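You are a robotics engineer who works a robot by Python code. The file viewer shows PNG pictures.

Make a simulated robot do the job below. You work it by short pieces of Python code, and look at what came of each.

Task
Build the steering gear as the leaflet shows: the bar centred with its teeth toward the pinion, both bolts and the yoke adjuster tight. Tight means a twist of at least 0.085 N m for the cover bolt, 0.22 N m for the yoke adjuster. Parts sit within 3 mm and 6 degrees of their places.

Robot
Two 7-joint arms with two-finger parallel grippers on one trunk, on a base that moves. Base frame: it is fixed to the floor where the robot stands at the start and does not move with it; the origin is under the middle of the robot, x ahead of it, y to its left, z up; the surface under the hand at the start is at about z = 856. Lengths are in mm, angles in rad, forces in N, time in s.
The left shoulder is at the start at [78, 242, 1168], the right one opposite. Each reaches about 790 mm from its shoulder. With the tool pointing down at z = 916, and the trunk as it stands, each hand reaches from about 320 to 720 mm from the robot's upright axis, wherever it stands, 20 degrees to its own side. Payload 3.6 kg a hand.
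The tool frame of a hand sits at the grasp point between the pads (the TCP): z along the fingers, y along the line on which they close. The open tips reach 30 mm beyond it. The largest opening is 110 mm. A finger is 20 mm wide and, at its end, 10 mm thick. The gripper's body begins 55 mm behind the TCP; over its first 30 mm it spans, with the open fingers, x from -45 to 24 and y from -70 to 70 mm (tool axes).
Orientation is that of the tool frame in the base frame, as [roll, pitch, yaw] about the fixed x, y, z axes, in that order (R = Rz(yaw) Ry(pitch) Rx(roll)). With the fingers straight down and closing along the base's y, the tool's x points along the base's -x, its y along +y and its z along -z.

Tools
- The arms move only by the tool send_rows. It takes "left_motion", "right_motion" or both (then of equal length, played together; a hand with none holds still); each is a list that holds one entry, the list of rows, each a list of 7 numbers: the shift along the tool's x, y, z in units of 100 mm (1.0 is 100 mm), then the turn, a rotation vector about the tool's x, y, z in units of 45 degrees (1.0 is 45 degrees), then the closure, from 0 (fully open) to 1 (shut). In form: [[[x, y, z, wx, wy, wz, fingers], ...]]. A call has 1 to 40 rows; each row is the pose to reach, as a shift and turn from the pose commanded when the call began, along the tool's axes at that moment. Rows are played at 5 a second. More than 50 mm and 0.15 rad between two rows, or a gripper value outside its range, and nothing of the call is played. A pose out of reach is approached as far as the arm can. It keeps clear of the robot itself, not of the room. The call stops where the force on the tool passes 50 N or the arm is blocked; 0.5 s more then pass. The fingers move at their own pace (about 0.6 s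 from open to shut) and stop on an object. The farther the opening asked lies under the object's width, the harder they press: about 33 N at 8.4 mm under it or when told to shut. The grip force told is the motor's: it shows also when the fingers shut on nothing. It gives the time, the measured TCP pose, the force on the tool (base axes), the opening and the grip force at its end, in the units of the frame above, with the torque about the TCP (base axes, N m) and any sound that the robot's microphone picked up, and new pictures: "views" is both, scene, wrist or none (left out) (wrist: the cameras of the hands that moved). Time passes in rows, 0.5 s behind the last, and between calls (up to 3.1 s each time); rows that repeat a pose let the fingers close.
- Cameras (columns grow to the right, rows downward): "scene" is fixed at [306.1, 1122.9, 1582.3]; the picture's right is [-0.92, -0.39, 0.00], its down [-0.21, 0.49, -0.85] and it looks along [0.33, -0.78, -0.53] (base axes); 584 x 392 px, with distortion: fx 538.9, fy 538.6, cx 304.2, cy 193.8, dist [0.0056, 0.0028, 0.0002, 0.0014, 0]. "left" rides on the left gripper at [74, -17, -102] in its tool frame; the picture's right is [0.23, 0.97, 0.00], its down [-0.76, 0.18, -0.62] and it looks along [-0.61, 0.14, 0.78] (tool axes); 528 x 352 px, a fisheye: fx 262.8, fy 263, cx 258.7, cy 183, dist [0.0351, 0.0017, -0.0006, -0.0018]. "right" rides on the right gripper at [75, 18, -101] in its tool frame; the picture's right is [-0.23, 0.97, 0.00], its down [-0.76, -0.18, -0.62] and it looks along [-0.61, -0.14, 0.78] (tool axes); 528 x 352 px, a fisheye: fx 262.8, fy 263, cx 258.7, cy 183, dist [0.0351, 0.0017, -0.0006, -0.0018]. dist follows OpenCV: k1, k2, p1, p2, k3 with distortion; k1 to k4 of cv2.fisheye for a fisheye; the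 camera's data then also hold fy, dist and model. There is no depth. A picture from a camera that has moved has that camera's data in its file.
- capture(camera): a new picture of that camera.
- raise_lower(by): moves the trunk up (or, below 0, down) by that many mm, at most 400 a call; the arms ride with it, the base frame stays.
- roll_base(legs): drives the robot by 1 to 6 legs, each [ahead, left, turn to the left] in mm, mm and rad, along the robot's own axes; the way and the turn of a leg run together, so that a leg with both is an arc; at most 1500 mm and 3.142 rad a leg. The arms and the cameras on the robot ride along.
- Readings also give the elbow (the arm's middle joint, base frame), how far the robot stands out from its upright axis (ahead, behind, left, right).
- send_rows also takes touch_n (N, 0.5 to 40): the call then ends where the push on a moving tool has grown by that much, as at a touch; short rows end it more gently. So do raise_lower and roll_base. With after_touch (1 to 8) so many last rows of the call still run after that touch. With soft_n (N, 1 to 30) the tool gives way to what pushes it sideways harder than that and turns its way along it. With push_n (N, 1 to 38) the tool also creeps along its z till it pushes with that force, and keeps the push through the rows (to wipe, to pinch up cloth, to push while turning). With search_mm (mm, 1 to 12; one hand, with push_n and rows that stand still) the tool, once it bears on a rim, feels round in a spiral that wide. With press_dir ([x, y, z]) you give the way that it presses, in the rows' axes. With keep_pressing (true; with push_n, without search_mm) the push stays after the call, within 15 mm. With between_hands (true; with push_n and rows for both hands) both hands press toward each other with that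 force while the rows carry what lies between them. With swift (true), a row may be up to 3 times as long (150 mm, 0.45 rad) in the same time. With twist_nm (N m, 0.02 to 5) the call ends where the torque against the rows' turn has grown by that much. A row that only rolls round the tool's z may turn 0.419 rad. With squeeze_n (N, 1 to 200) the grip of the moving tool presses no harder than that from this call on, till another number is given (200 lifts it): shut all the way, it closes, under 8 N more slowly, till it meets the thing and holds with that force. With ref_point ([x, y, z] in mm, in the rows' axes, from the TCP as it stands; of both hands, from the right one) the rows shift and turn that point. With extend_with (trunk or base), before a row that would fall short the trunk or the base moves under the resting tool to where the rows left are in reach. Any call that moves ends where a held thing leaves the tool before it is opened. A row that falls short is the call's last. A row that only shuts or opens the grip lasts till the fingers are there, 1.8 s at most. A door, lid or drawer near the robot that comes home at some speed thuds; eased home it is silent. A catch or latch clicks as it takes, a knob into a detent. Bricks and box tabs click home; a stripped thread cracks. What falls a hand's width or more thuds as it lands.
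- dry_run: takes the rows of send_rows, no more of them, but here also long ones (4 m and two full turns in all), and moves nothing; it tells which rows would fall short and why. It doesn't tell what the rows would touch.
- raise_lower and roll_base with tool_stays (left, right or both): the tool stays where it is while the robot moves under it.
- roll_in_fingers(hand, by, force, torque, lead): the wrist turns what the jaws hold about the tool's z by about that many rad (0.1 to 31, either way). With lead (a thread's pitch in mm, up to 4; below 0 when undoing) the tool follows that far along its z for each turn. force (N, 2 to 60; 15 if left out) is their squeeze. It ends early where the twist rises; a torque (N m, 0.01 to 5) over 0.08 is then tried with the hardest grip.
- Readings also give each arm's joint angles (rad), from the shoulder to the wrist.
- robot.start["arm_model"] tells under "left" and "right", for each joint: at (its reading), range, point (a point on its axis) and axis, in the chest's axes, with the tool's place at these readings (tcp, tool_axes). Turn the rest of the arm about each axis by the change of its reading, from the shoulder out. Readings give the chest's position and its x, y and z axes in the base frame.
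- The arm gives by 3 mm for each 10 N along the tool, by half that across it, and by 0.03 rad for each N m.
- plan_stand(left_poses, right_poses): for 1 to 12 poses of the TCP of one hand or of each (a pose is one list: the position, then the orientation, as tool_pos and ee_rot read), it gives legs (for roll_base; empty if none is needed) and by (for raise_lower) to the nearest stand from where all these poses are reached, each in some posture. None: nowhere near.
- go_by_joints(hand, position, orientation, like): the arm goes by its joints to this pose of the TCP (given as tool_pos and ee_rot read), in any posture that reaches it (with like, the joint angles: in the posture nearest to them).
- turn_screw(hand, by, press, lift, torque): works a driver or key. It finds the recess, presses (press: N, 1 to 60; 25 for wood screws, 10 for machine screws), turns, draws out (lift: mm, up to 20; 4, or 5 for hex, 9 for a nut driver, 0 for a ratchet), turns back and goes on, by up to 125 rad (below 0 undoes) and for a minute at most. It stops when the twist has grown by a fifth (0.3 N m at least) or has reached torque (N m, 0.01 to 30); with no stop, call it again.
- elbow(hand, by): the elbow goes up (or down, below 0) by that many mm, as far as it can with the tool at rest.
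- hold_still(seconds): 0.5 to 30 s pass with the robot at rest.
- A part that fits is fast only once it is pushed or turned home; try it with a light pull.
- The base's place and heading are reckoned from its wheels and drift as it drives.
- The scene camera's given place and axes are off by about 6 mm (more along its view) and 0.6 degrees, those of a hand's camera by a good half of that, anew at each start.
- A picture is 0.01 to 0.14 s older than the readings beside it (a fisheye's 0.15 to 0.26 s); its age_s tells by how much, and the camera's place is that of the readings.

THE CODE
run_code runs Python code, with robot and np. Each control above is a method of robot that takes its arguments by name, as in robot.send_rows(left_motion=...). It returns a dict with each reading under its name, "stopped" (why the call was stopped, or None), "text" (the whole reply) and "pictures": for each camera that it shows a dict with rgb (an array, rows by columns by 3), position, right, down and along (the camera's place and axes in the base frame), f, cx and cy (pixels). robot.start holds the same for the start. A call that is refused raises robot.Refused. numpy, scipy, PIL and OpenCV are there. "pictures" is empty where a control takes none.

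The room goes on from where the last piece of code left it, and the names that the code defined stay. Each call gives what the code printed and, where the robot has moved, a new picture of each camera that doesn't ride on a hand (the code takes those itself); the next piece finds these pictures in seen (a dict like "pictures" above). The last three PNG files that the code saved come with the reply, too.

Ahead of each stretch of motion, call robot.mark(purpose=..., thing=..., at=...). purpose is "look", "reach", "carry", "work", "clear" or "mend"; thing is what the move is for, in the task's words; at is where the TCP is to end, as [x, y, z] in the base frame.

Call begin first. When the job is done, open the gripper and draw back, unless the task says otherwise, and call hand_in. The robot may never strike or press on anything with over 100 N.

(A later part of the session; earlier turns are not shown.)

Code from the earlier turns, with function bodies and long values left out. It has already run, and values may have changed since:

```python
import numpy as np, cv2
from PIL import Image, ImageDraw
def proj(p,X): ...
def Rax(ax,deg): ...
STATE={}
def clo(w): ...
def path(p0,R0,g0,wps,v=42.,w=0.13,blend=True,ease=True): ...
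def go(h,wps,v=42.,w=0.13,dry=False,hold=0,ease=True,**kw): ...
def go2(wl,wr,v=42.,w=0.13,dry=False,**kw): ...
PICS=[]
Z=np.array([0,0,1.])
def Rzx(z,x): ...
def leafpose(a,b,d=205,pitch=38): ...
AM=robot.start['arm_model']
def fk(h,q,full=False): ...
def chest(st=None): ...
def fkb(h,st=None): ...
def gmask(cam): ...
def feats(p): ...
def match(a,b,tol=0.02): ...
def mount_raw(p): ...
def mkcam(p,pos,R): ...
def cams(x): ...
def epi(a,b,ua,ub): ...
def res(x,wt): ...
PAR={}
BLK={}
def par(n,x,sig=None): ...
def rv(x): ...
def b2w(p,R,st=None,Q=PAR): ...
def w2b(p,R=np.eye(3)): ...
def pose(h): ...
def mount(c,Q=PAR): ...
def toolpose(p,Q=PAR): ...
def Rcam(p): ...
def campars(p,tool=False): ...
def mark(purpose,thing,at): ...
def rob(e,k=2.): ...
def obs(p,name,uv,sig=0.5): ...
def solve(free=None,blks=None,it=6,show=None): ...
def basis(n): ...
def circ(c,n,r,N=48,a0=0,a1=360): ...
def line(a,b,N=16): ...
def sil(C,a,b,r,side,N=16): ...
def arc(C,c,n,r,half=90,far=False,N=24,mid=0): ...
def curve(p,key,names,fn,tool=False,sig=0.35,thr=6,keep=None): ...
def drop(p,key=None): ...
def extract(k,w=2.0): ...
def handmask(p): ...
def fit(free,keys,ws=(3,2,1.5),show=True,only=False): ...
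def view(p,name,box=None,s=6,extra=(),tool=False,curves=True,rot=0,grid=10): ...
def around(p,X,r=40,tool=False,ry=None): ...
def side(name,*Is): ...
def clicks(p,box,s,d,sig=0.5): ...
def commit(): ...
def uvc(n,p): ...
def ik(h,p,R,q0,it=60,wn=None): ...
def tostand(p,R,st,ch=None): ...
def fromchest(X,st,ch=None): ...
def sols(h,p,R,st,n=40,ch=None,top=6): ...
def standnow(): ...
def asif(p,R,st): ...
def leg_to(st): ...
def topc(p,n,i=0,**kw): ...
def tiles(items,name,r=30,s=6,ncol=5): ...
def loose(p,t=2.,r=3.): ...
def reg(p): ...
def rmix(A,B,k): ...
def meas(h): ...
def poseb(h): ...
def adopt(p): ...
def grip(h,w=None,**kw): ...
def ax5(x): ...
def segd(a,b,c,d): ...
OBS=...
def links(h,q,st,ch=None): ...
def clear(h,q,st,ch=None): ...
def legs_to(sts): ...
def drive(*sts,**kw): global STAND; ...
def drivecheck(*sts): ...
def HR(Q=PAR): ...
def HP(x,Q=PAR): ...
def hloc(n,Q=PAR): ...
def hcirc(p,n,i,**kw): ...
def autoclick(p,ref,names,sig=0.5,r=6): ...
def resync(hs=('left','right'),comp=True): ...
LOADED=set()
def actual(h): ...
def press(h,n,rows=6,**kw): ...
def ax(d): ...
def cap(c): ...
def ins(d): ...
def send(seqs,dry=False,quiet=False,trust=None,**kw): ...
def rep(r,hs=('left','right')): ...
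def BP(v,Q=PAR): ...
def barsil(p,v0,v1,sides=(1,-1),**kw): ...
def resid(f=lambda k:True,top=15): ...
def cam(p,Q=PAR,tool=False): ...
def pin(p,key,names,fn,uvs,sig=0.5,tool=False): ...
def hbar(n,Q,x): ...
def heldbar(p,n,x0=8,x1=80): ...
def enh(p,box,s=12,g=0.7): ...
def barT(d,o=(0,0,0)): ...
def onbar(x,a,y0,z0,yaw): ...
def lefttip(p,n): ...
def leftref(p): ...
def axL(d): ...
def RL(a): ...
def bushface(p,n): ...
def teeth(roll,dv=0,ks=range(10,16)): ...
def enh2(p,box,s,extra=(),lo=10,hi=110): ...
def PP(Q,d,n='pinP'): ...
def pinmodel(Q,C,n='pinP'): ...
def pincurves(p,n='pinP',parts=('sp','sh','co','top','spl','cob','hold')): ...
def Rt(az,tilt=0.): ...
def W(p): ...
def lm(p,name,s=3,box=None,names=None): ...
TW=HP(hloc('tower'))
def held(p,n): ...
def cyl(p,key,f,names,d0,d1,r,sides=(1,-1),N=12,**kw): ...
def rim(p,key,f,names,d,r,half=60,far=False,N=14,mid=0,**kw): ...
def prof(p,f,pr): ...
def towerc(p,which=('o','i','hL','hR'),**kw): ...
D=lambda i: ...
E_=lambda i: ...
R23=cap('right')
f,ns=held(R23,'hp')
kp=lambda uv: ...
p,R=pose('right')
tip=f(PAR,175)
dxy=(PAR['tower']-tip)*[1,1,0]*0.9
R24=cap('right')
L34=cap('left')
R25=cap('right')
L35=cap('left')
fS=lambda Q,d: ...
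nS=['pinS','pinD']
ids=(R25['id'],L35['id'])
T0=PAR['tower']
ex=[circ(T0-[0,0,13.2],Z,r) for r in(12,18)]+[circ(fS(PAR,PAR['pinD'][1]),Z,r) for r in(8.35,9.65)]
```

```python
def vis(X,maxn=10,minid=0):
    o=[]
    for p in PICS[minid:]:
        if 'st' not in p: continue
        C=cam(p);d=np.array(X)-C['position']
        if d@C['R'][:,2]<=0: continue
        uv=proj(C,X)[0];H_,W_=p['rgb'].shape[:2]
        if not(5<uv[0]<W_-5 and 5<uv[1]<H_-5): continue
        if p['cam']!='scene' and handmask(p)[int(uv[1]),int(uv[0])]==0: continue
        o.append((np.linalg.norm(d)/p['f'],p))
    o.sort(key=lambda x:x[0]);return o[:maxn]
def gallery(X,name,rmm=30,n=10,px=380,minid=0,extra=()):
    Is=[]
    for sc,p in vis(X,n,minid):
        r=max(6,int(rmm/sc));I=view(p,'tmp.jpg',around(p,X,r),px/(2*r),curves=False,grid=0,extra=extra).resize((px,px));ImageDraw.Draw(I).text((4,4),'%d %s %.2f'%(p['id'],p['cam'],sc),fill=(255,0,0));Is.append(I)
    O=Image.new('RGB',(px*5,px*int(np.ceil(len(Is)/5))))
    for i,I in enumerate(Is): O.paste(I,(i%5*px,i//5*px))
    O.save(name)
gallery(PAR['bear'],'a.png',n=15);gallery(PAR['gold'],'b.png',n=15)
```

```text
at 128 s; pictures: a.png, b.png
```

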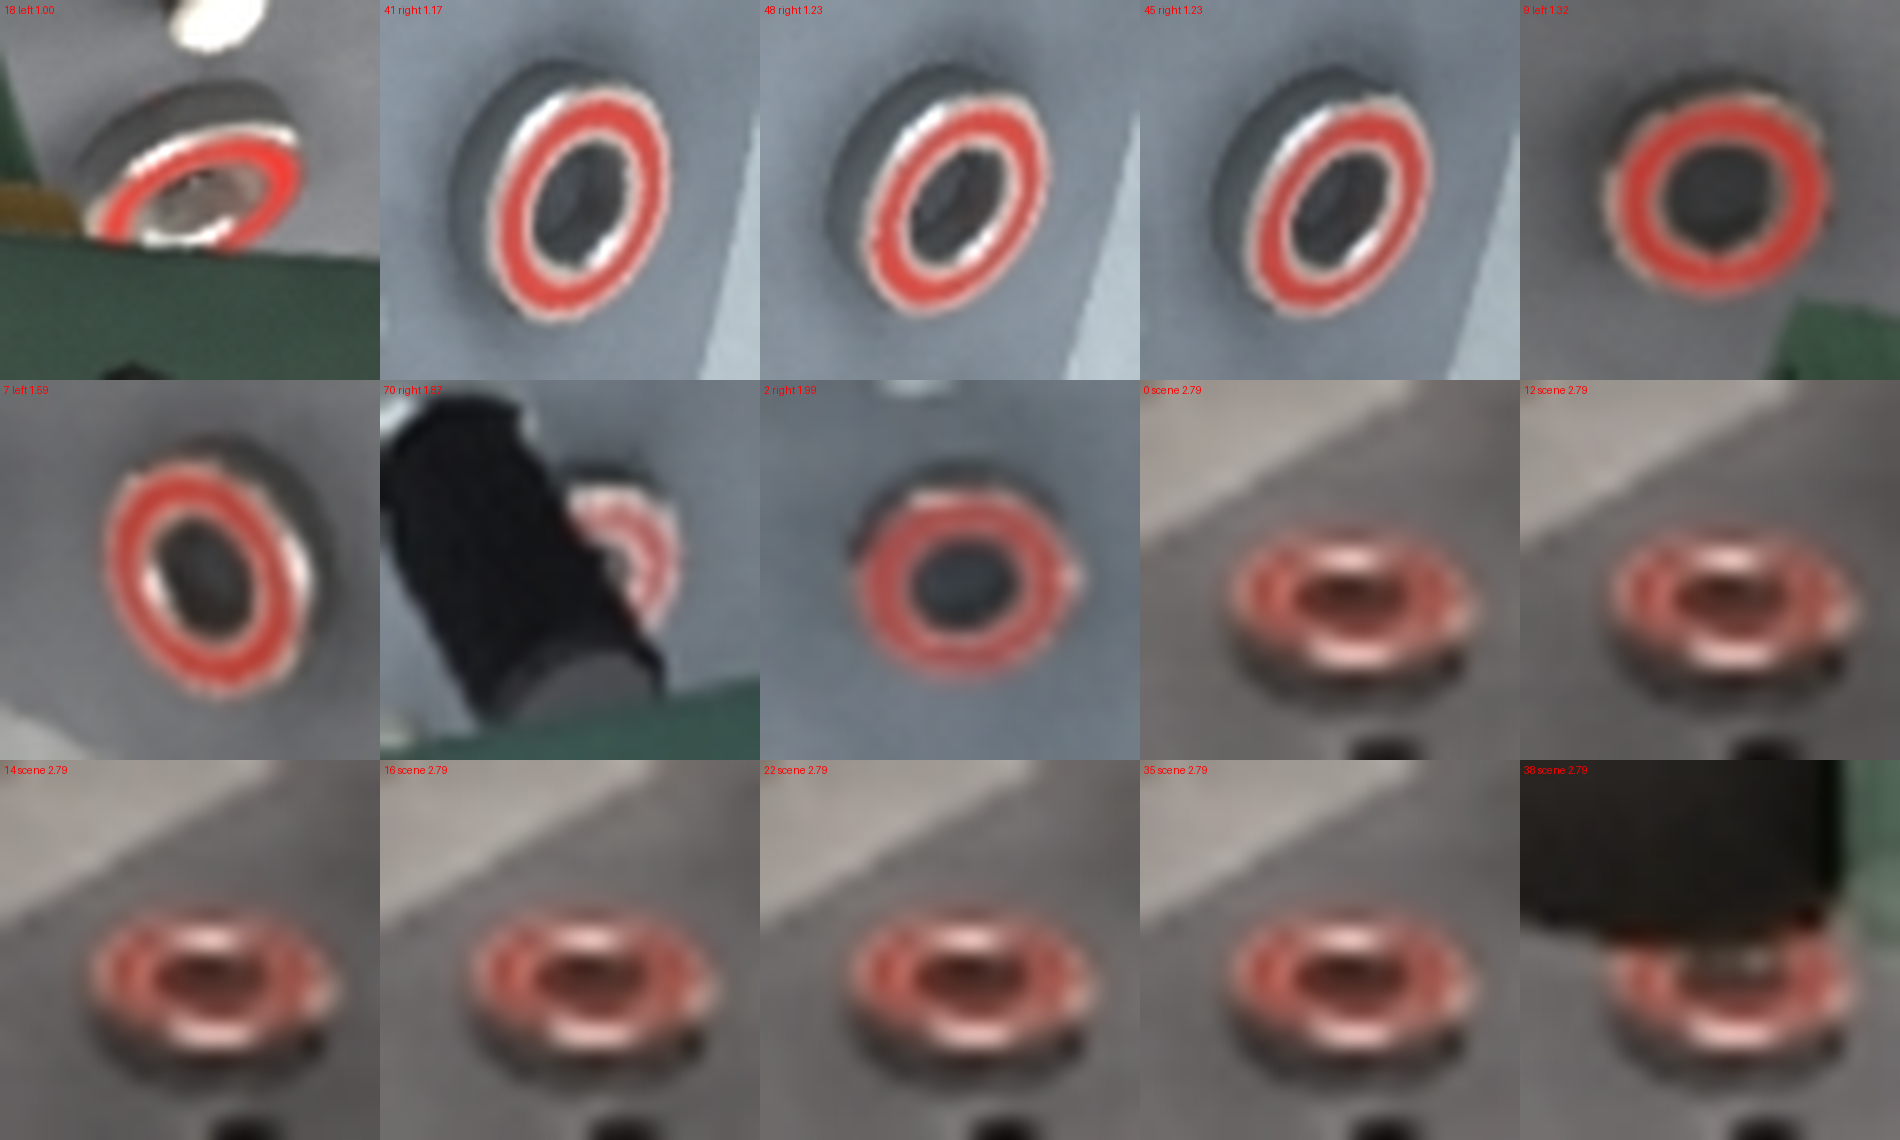

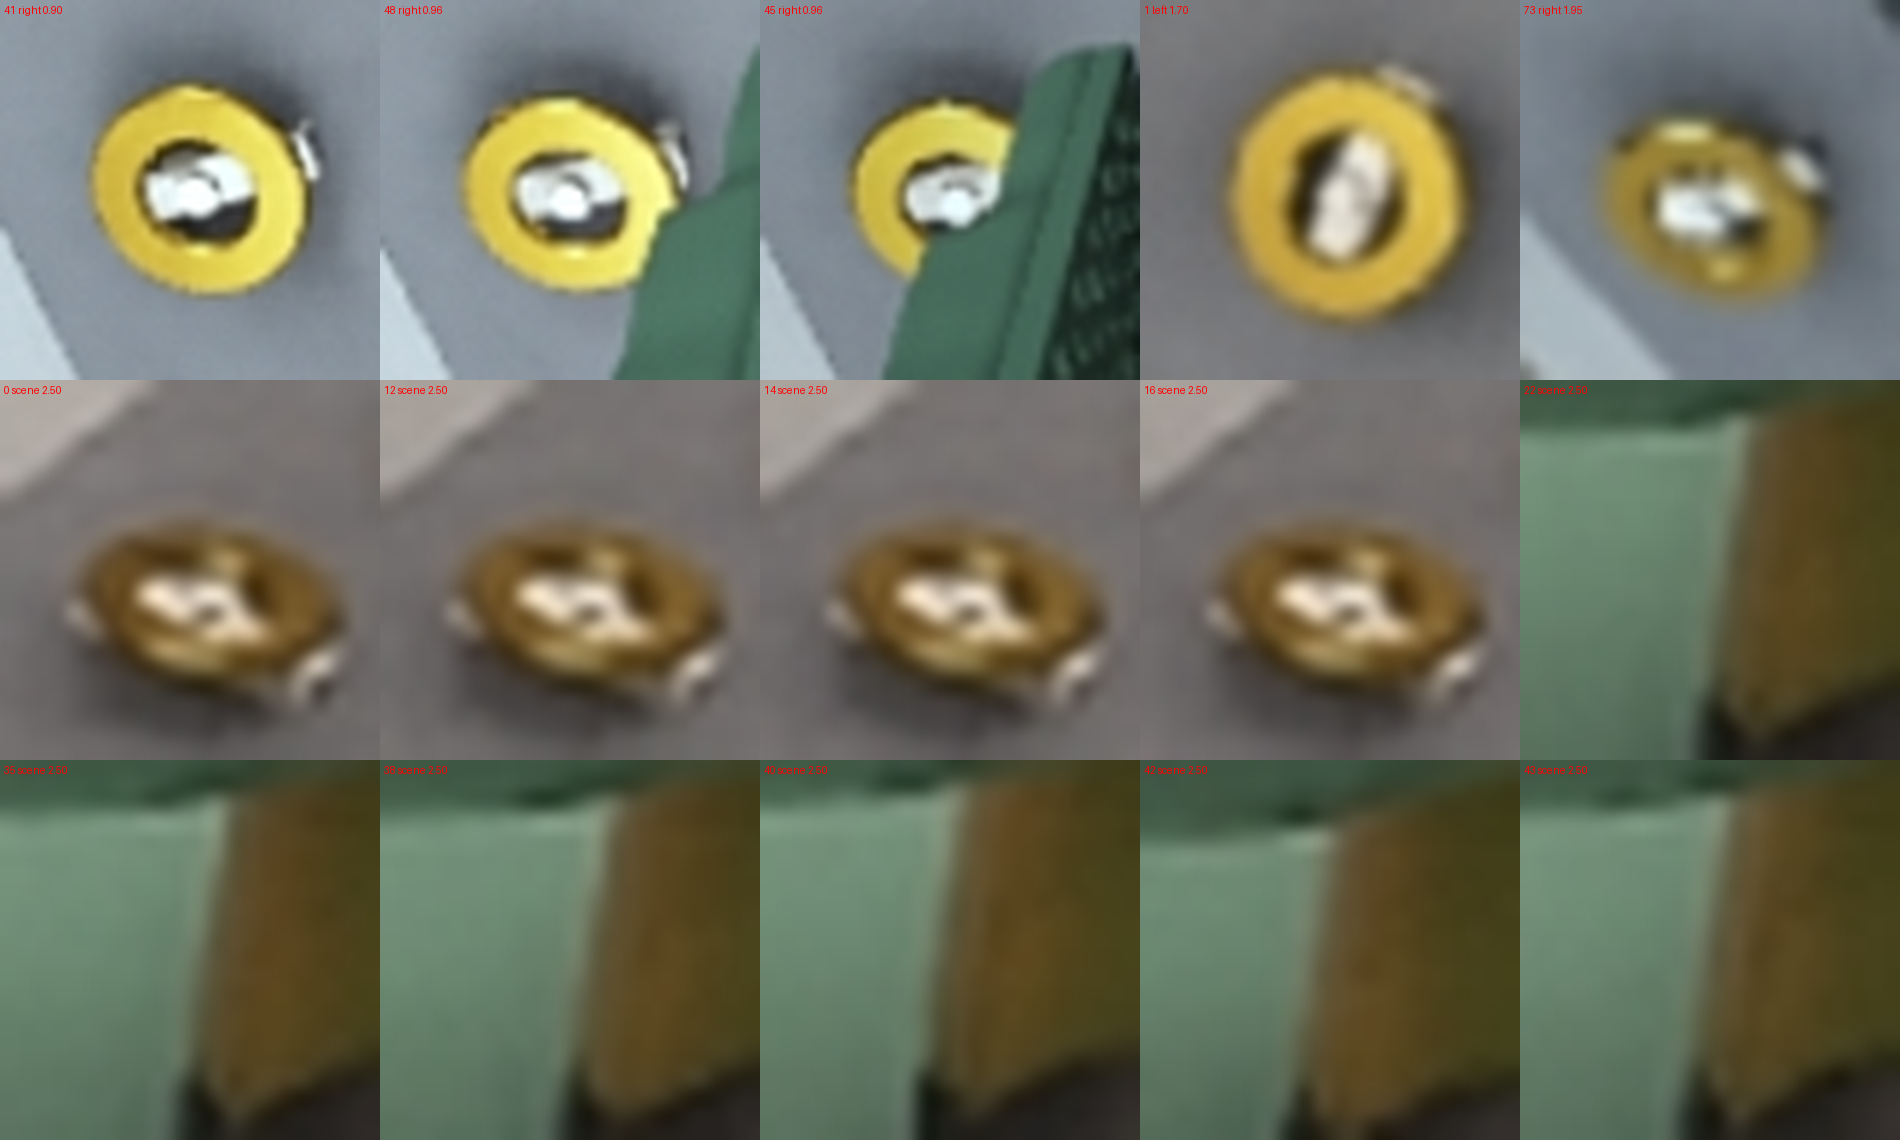

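```python
par('bearT',[682,116.5,866.4],[3,3,1.5]);par('rbearT',[15.3,10.6,17.5,8.7],[1,1,.5,.5])
for i in (41,48,9,7): 
    topc(PICS[i],'bearT',0);topc(PICS[i],'bearT',1)
fit(['bearT','rbearT'],lambda k:k[1].startswith('bearT'),ws=(1.5,1,1))
tiles([(PICS[i],'bearT') for i in (41,48,9,7)],'a.png',r=22,s=10,ncol=4)
def tg(c,az,tilt,zlow,fwd=3.):
    R=Rt(az,tilt);e=np.array([np.cos(np.radians(az)),np.sin(np.radians(az)),0])
    if tilt==0: return np.array([c[0],c[1],zlow+29.8]),R
    k=np.array([c[0],c[1],zlow])-fwd*e
    return k-R@[-9.8,0,29.8],R
def track(h,wps,st=None,q=None,p0=None,show=True):
    st=standnow() if st is None else st;q=np.array(STATE[h+'_joint angles']) if q is None else q
    lo,hi=np.array(AM[h]['range']).T;c,C=chest();x,y,th=STATE['robot x, y, heading'];A=Rax(Z,np.degrees(th));ch=(A.T@(c-[x,y,0]),A.T@C)
    P0=p0 or pose(h)
    for w in wps:
        worst=(9,);cl=(999,)
        for p,R,g in path(*P0,0,[w],30,.1,ease=False):
            q,e=ik(h,*tostand(p,R,st,ch),q);m=np.minimum(q-lo,hi-q);worst=min(worst,(round(m.min(),2),int(m.argmin())+1,round(e,3)));cl=min(cl,clear(h,q,st,ch)[0])
        P0=(np.array(w[0],float),w[1])
        if show: print(np.round(w[0]),'margin',worst,'q',q,'elbow',fromchest(fk(h,q,True)[2][3],st,ch).round(),cl)
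    return q
OBS['pinion']=([470.7,523.8,990],[470.7,523.8,1085],9)
p,R=pose('right')
for az in (20,45):
    gb,Rb=tg(PAR['bearT'],az,30,858.4)
    track('right',[(p+R@[-35,0,-10],R,None),(gb+[0,0,55],Rb,None),(gb,Rb,None),(gb+[-60,130,200],Rb,None),(tg(TW,60,30,1110)[0],Rt(60,30),None),(tg(TW,60,30,993)[0],Rt(60,30),None)])
```

```text
cost 49 n 253 last step 0.02
  bearT [681.55 116.75 866.25] +- [0.21 0.13 0.23]
  rbearT [15.32  9.49 17.5   8.7 ] +- [0.1  0.14 0.5  0.5 ]
cost 38 n 240 last step 0.01
  bearT [681.51 116.65 866.04] +- [0.2  0.13 0.23]
  rbearT [15.32  9.14 17.5   8.7 ] +- [0.1  0.14 0.5  0.5 ]
[ 463.  491. 1059.] margin (np.float64(0.56), 5, np.float64(0.0)) q [ 1.79  0.59 -1.38  1.7  -2.29  2.24 -0.45] elbow [ 482.  209. 1185.] (5, 'palm', 'pinion')
[673. 113. 944.] margin (np.float64(0.49), 4, np.float64(0.0)) q [ 1.2   1.67 -1.25  1.77 -2.07  1.01  0.21] elbow [ 353.  -82. 1173.] (30, 'palm', 'pinion')
[673. 113. 889.] margin (np.float64(0.76), 5, np.float64(0.0)) q [ 1.13  1.62 -1.35  1.72 -2.1   0.84  0.32] elbow [ 364.  -74. 1161.] (66, 'palm', 'bench')
[ 613.  243. 1089.] margin (np.float64(0.43), 5, np.float64(0.0)) q [ 1.48  1.43 -0.98  2.04 -2.44  1.86  0.23] elbow [ 404.  -36. 1162.] (88, 'palm', 'bench')
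[ 466.  516. 1141.] margin (np.float64(0.37), 5, np.float64(0.0)) q [ 1.73  0.66 -1.08  1.95 -2.47  2.04  0.09] elbow [ 484.  183. 1176.] (88, 'palm', 'pinion')
[ 466.  516. 1024.] margin (np.float64(0.24), 5, np.float64(0.0)) q [ 1.45  0.72 -1.14  2.06 -2.62  1.84  0.22] elbow [ 478.  163. 1103.] (7, 'palm', 'pinion')
[ 463.  491. 1059.] margin (np.float64(0.56), 5, np.float64(0.0)) q [ 1.79  0.59 -1.38  1.7  -2.29  2.24 -0.45] elbow [ 482.  209. 1185.] (5, 'palm', 'pinion')
[675. 110. 944.] margin (np.float64(0.53), 4, np.float64(0.0)) q [ 1.21  1.66 -1.27  1.61 -1.64  0.98 -0.56] elbow [ 354.  -81. 1172.] (30, 'palm', 'pinion')
[675. 110. 889.] margin (np.float64(0.93), 2, np.float64(0.0)) q [ 1.15  1.61 -1.36  1.56 -1.57  0.8  -0.55] elbow [ 365.  -73. 1160.] (66, 'palm', 'bench')
[ 615.  240. 1089.] margin (np.float64(0.57), 4, np.float64(0.0)) q [ 1.44  1.5  -0.96  1.94 -2.1   1.63 -0.22] elbow [ 388.  -53. 1167.] (88, 'palm', 'bench')
[ 466.  516. 1141.] margin (np.float64(0.41), 5, np.float64(0.0)) q [ 1.75  0.67 -1.1   1.95 -2.45  2.02  0.11] elbow [ 484.  181. 1179.] (88, 'palm', 'pinion')
[ 466.  516. 1024.] margin (np.float64(0.26), 5, np.float64(0.0)) q [ 1.46  0.72 -1.16  2.06 -2.61  1.82  0.23] elbow [ 479.  162. 1107.] (7, 'palm', 'pinion')
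at 128 s; pictures: a.png
```

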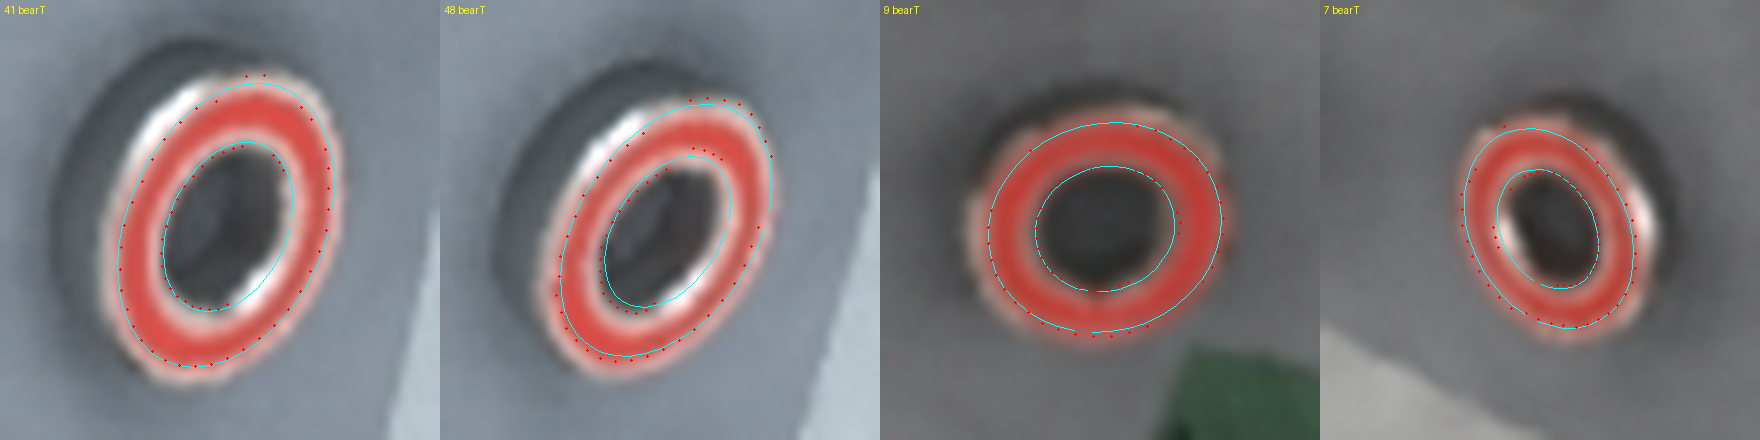

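```python
LOADED.discard('right')
resync(('right',));p,R=pose('right');print(p,actual('right')[0])
pa=toolpose(R25)[0]
gb,Rb=tg(PAR['bearT'],68,30,858.4)
mark('clear','pinion',pa+R@[-35,0,-12])
s=[(pa+[0,0,1],R,clo(30)),(pa+[0,0,2],R,clo(54))]
s+=path(pa+[0,0,2],R,clo(54),[(pa+R@[-35,0,-12],R,None)],v=20,ease=False)
r=send({'right':s},trust=0.3)
mark('reach','bearing',gb)
r=go('right',[(gb+[-25,45,100],Rb,None),(gb+[0,0,40],Rb,None)],v=45)
R26=cap('right');L36=cap('left')
view(R26,'a.png',(100,0,420,240),5,curves=False,extra=[circ(PAR['bearT'],Z,r_) for r_ in (17.5,8.7)])
```

```text
[ 469.28  525.26 1044.96] [ 469.34  525.1  1048.81]
  [right] read [ 464.23  490.07 1059.87] est [ 463.96  490.13 1060.21] miss [ 0.38 -0.1  -0.49] [ 0. -0. -0.] F [ 0.02  0.22 -0.3 ]
t 129.0 stopped: None
  right F [ 0.02  0.22 -0.3 ] T [-0.04  0.06  0.  ] w 54.5 gf 0.0 q [ 1.8   0.59 -1.38  1.71 -2.29  2.23 -0.45]
  [right] read [680.49 107.15 927.46] est [678.73 107.69 928.61] miss [ 2.5  -0.81 -1.65] [ 0.15 -0.01  0.53] F [-0.17 -0.39  0.2 ]
t 132.1 stopped: None
  right F [-0.17 -0.39  0.2 ] T [0.05 0.01 0.01] w 54.5 gf 0.0 q [ 1.19  1.57 -1.26  1.36 -1.41  1.18 -1.29]
at 132 s; pictures: scene, a.png
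```

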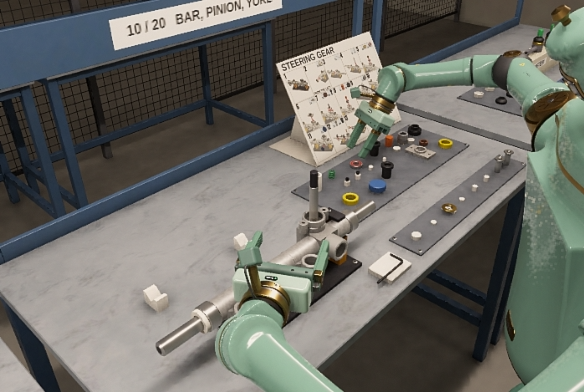

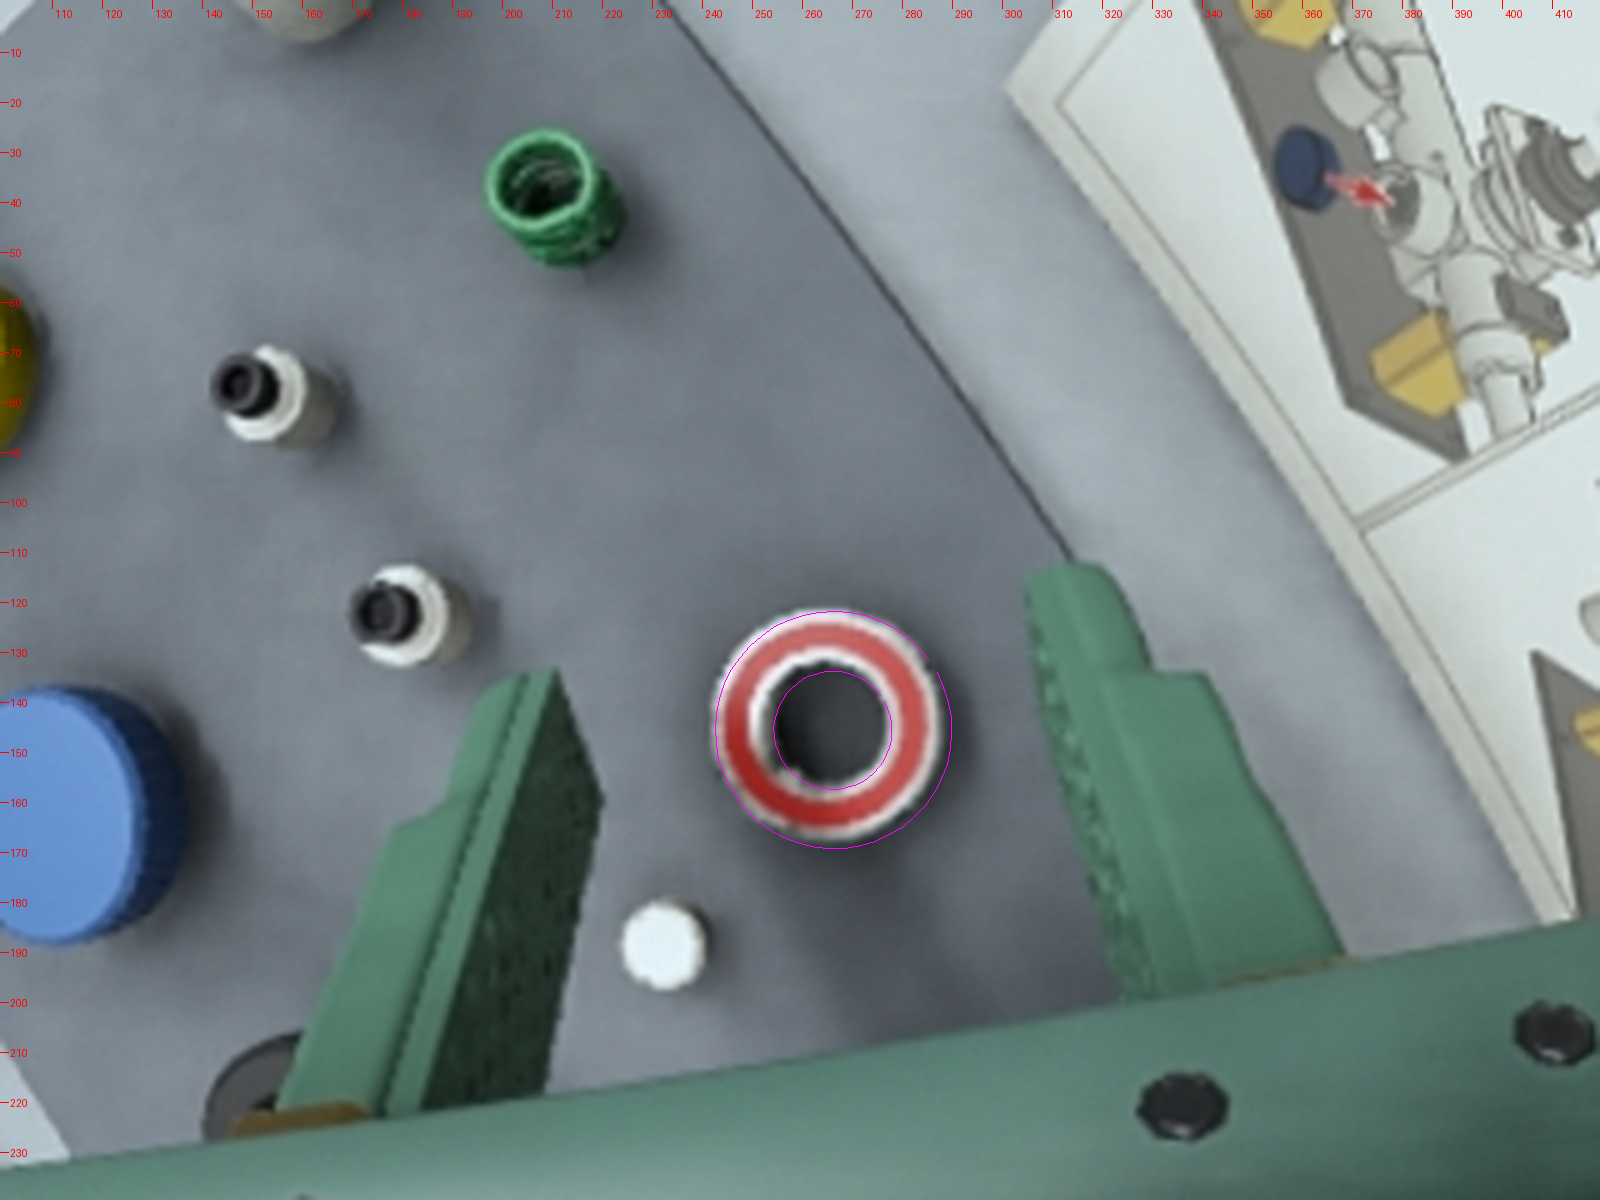

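```python
for i in (41,48,9,7): drop(PICS[i],'bearT1')
PAR['rbearT'][:]=[15.3,10.8,17.2,9.1]
clicks(R26,(100,0),5,dict(pegC=(664,943),bolt1=(238,386),bolt2=(380,615),spring=(541,178)),0.6);commit();loose(R26,1.2,1.5)
solve(['e%d'%R26['id']],show=None)
topc(R26,'bearT',0);topc(R26,'bearT',3);topc(R26,'blue',0,keep=lambda uv:uv[:,0]<120)
fit(['bearT','rbearT','e%d'%R26['id']],lambda k:k[0]==R26['id'],ws=(1.5,1,1))
print(PAR['e%d'%R26['id']],toolpose(R26)[0],pose('right')[0],actual('right')[0])
resid(lambda k:k[1]==R26['id'])
view(R26,'a.png',(130,20,310,210),6)
```

```text
cost 59 n 239 last step 0.03
  bearT [681.76 116.4  865.7 ] +- [0.19 0.13 0.22]
  rbearT [15.05 10.6  17.5   9.16] +- [0.06 1.   0.5  0.08]
cost 62 n 246 last step 0.01
  bearT [681.75 116.33 865.67] +- [0.19 0.13 0.22]
  rbearT [14.99 10.6  17.5   9.2 ] +- [0.06 1.   0.5  0.08]
[ 0.7  -1.63 -1.26 -0.63 -0.19  0.09] [679.44 106.06 927.35] [678.73 107.69 928.61] [680.49 107.15 927.46]
   (7.9, 28, ('c', 89, 'blue0'))
   (6.2, 2, ('o', 89, 'spring'))
   (3.8, 2, ('o', 89, 'bolt1'))
   (3.6, 38, ('c', 89, 'bearT3'))
   (3.4, 40, ('c', 89, 'bearT0'))
   (1.7, 2, ('o', 89, 'pegC'))
   (0.6, 2, ('o', 89, 'bolt2'))
at 132 s; pictures: a.png
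```

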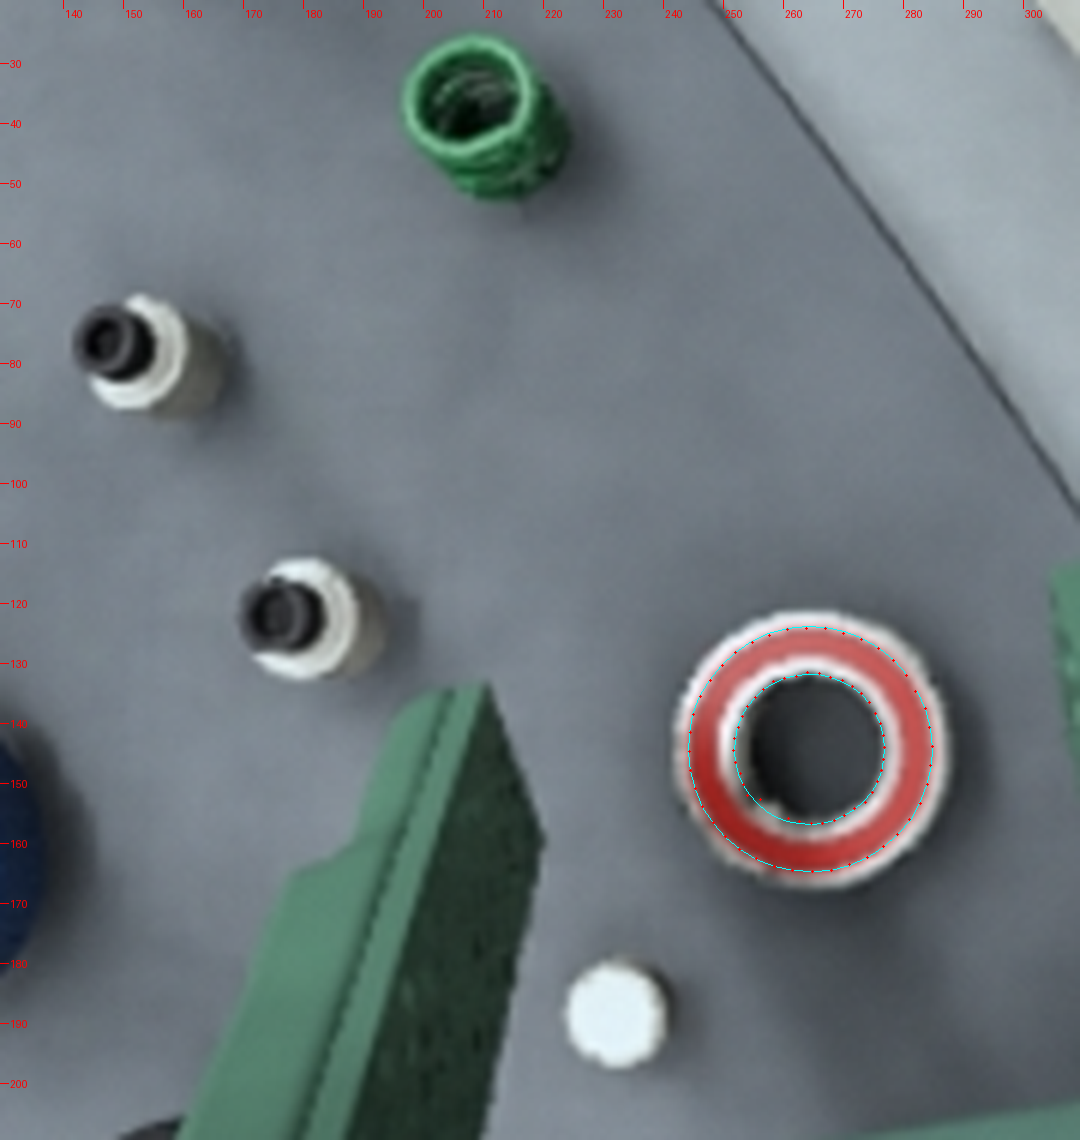

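```python
adopt(R26)
gb,Rb=tg(PAR['bearT'],68,30,858.3,fwd=2.5)
r=go('right',[(gb,Rb,clo(46))],v=20)
R27=cap('right')
view(R27,'a.png',(190,80,330,200),8,curves=False,extra=[circ(PAR['bearT'],Z,r_) for r_ in (15,9.2)])
```

```text
[right] read [678.23 111.56 888.16] est [678.4  108.42 888.92] miss [-0.13  3.5  -0.85] [0.27 0.26 0.12] F [-1.09 -0.52  0.3 ]
t 133.4 stopped: None
  right F [-1.09 -0.52  0.3 ] T [ 0.01 -0.02 -0.02] w 46.3 gf 0.0 q [ 1.13  1.53 -1.3   1.34 -1.33  1.06 -1.3 ]
at 133 s; pictures: scene, a.png
```

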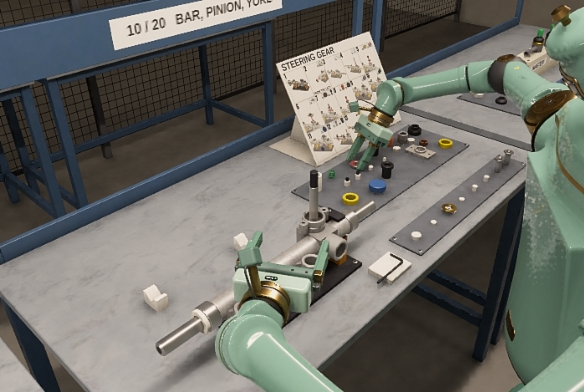

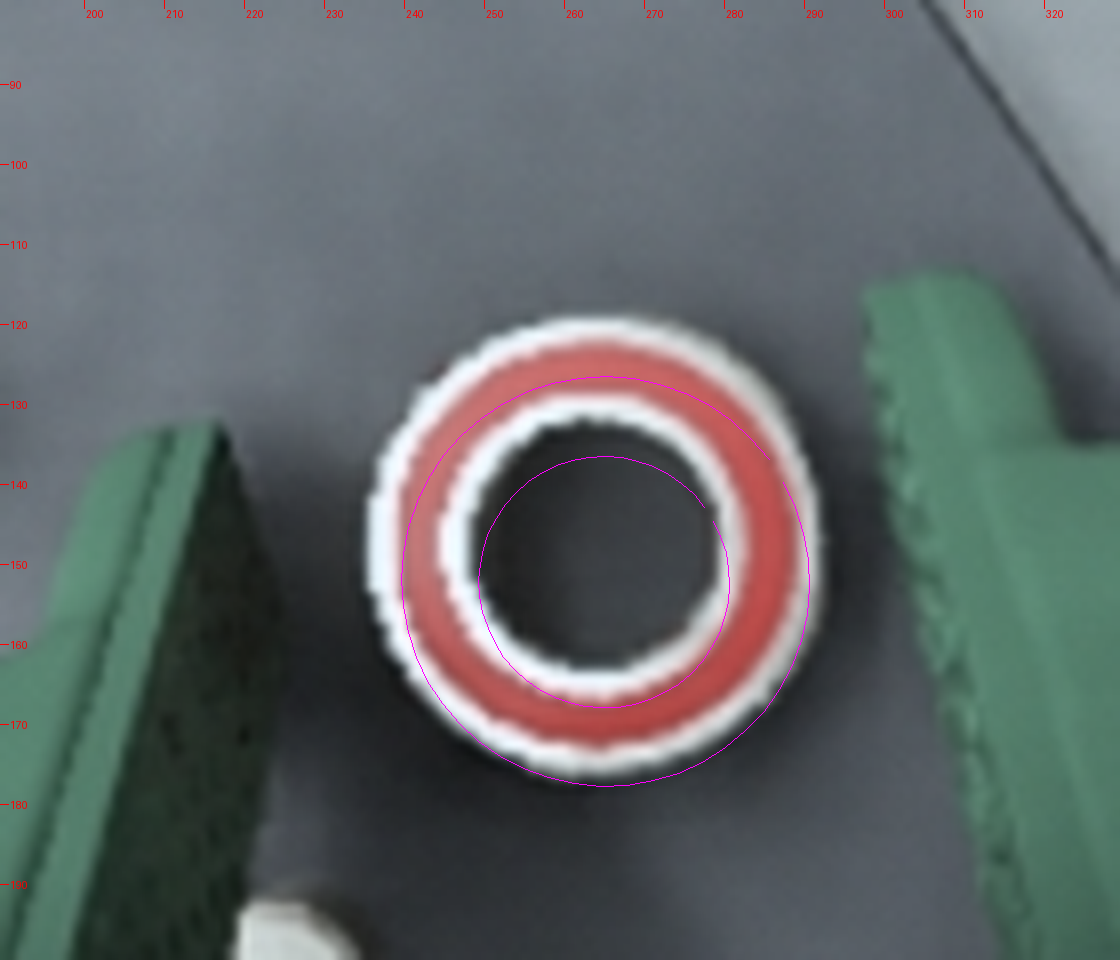

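```python
def cap(c):
    r=robot.capture(camera=c);p=r['pictures'][c]
    if c in('left','right'):
        p['tcp'],p['Rt']=poseb(c);p['w']=STATE[c+'_width']
        if np.linalg.norm(STATE[c+'_force'])>3.5 and c not in LOADED and np.linalg.norm(p['tcp']-meas(c)[0])>1.5: p['tcp'],p['Rt']=meas(c)
    p['cam']=c;p['id']=len(PICS);PICS.append(p);reg(p);return p
R27['tcp'],R27['Rt']=poseb('right');loose(R27,.7,1.2)
topc(R27,'bearT',0);topc(R27,'bearT',3)
fit(['e%d'%R27['id']],lambda k:k[0]==R27['id'],ws=(2,1,1));print(PAR['e%d'%R27['id']])
t,R=toolpose(R27);print('bearing top in tool',R.T@(PAR['bearT']-t))
r=grip('right')
R28=cap('right')
side('a.png',view(R27,'tmp.jpg',(210,100,320,200),8),view(R28,'tmp.jpg',(210,100,320,200),8,extra=[circ(PAR['bearT'],Z,r_) for r_ in (15,9.2)]))
```

```text
cost 9 n 79 last step 0.00
cost 11 n 80 last step 0.00
[-1.    0.53  0.78  0.06  0.08  0.03]
bearing top in tool [-4.69  1.31 25.05]
  [right] read [678.62 111.4  888.66] est [678.42 108.72 888.9 ] miss [ 0.27  2.97 -0.26] [-0.02  0.25  0.07] F [ 0.16 -0.03  0.38]
t 134.0 stopped: None
  right F [ 0.4  -0.49  1.3 ] T [-0.02 -0.01  0.01] w 32.8 gf 32.4 q [ 1.13  1.53 -1.3   1.34 -1.33  1.06 -1.3 ]
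at 134 s; pictures: scene, a.png
```

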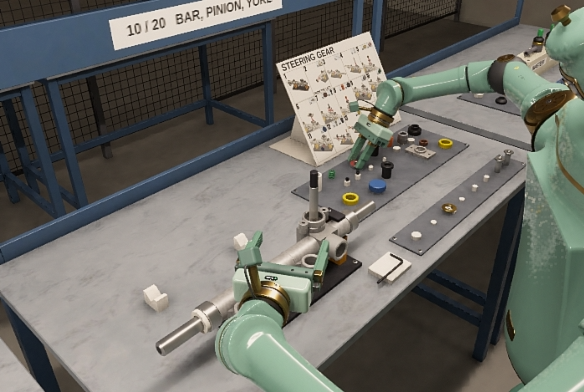

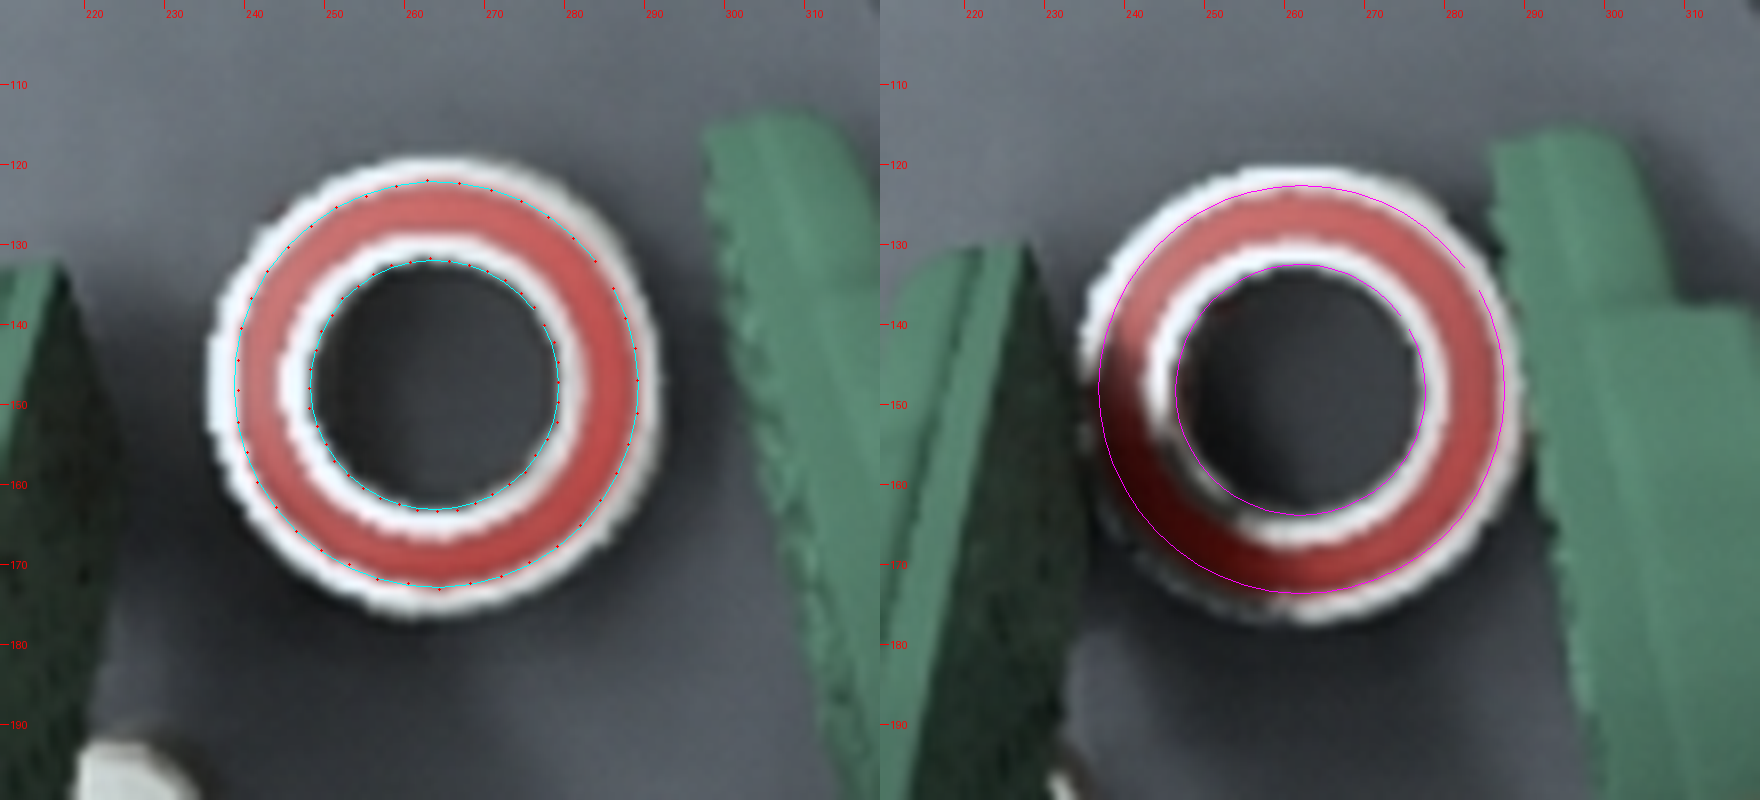

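```python
hb_=np.array([-4.7,0.,25.05])
p,R=pose('right');PT=np.array([470.7,523.8,1091.7])
tgt=PT+[0,0,19]-R@hb_
mark('carry','bearing',TW+[0,0,8]-R@hb_)
r=go('right',[(p+[-3,5,45],R,None),(tgt+[70,-130,-5],R,None),(tgt+[12,-25,8],R,None),(tgt,R,None)],v=45)
R29=cap('right');L37=cap('left');S23=cap('scene')
side('a.png',view(R29,'tmp.jpg',(210,100,320,200),9,extra=[circ(PT,Z,7.5)]),view(L37,'tmp.jpg',(210,0,300,140),7,extra=[circ(PT,Z,7.5)]))
```

```text
[right] read [ 469.54  518.74 1135.  ] est [ 468.17  516.78 1134.82] miss [2.   2.78 0.25] [-0.01  0.2  -0.06] F [-0.82 -0.1  -0.3 ]
t 137.3 stopped: None
  right F [-0.82 -0.1  -0.3 ] T [-0.02  0.    0.  ] w 32.8 gf 33.1 q [ 1.74  0.7  -1.14  1.92 -2.33  1.9   0.01]
at 137 s; pictures: scene, a.png
```

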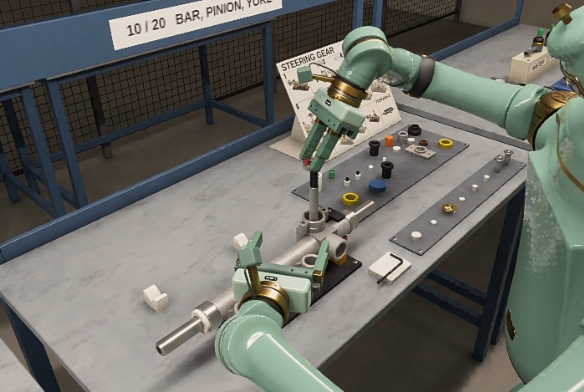

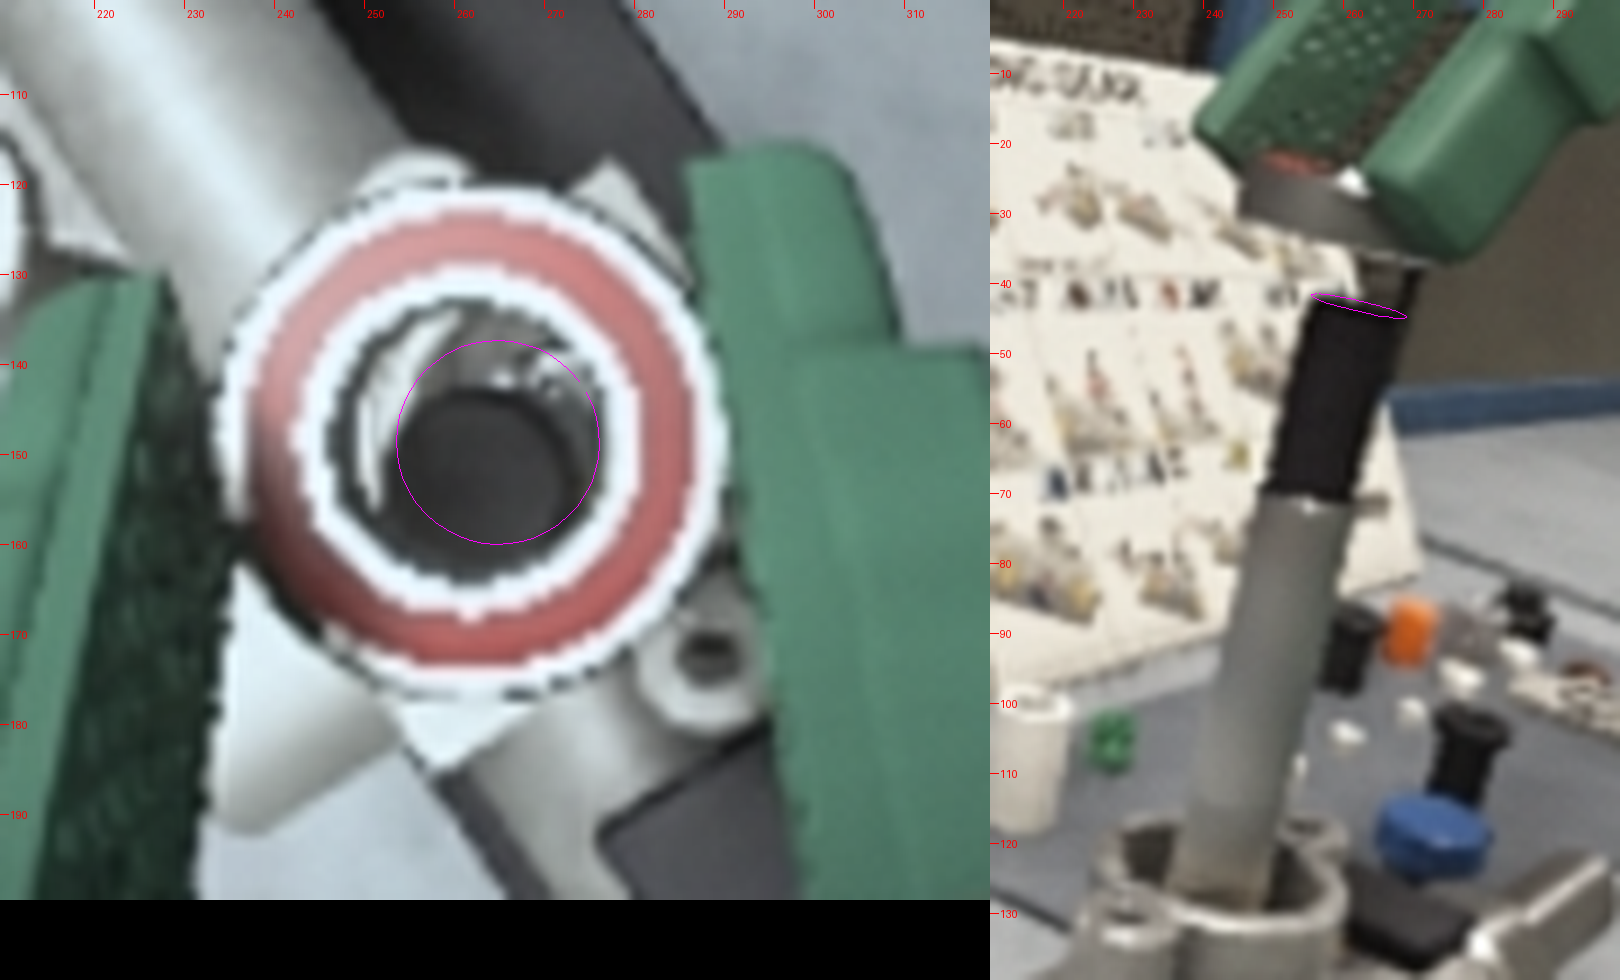

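```python
def heldt(p,n,tilt):
    """part held with a tilted hand: params top centre (tool), tilt about x',y (mrad); depth d along the part's downward axis"""
    t_=np.radians(tilt);dn=np.array([-np.sin(t_),0,np.cos(t_)]);fw=np.array([np.cos(t_),0,np.sin(t_)])
    def loc(Q,d):
        h=Q[n];return h[:3]+(dn+fw*h[3]*1e-3+np.array([0,1.,0])*h[4]*1e-3)*d
    def f(Q,d):
        t,R=toolpose(p,Q);return t+R@loc(Q,d)
    return f,[n,'d%d'%p['st'],'e%d'%p['id']],loc
def ringc(p,key,f,names,d,r,N=40,**kw):
    g=lambda x,Q:x(Q) if callable(x) else x
    curve(p,key,names,lambda Q,C:circ(f(Q,g(d,Q)),f(Q,0)-f(Q,1),g(r,Q),N),**kw)
def shaftL(p,d0=33,d1=92,sp=True,**kw):
    if sp: cyl(p,'s_sp',fS,nS,3,28,D(4),N=8,**kw);rim(p,'s_spl',fS,nS,D(0),D(4),half=50,**kw)
    cyl(p,'s_sh',fS,nS,d0,d1,D(5),N=16,**kw)
drop(R25,'s_');drop(L35,'s_');par('pinS',[470.7,523.8,1091.7,0,0],[1,1,.5,8,8])
BLK['pinSbase']=(['pinS','tower'],lambda Q:(PP(Q,120,'pinS')-Q['tower'])[:2]/0.25)
par('hB',[-4.7,0,25.05,0,0],[.7,.4,.7,15,8])
fB,nB,lB=heldt(R29,'hB',30);loose(R29,2,2);loose(L37,.3,1.2)
ringc(R29,'b0',lB,['hB'],0,15.0,tool=True);ringc(R29,'b3',lB,['hB'],0,9.2,tool=True)
shaftL(L37);towerc(L37,('o','i'),keep=lambda uv:(uv[:,1]>125)|(np.abs(uv[:,0]-243)>11));topc(L37,'eye1',0);topc(L37,'eye1',1)
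clicks(R29,(210,100),9,dict(holeR=(706,660)),0.5);commit()
pin(R29,'ptop',nS,lambda Q,C:circ(fS(Q,0),Z,7.3,80),[(210+x/9-.5,100+y/9-.5) for x,y in((480,387),(420,410),(540,405),(578,460))])
ids=(R29['id'],L37['id'])
fit(['hB','pinS','e%d'%R29['id'],'e%d'%L37['id']],lambda k:k[0] in ids,ws=(2,1.5,1.5))
print(PAR['e%d'%R29['id']],'bearing bottom',fB(PAR,10),'axis',fB(PAR,0)-fB(PAR,1))
side('a.png',view(R29,'tmp.jpg',(210,100,320,200),9,extra=[circ(fS(PAR,0),Z,7.5),circ(PAR['holeR'],Z,8.7),circ(PAR['holeL'],Z,8.7),circ(PAR['tower'],Z,22)]),view(L37,'tmp.jpg',(210,0,300,140),7,extra=prof(L37,fB,[(0,10,17.2)])))
```

```text
cost 78 n 265 last step 0.02
  hB [-4.95 -0.12 24.93 -4.    0.2 ] +- [ 0.2   0.06  0.32 14.59  7.88]
  pinS [ 471.22  523.6  1091.38    2.2    -2.28] +- [0.3  0.43 0.27 3.07 3.93]
cost 79 n 266 last step 0.01
  hB [-4.95 -0.12 24.93 -4.04  0.19] +- [ 0.2   0.06  0.32 14.59  7.88]
  pinS [ 471.22  523.59 1091.38    2.17   -2.3 ] +- [0.3  0.43 0.27 3.07 3.93]
[ 3.22  1.82  0.07 -0.04 -0.73  0.16] bearing bottom [ 474.23  526.21 1100.83] axis [0. 0. 1.]
at 137 s; pictures: a.png
```

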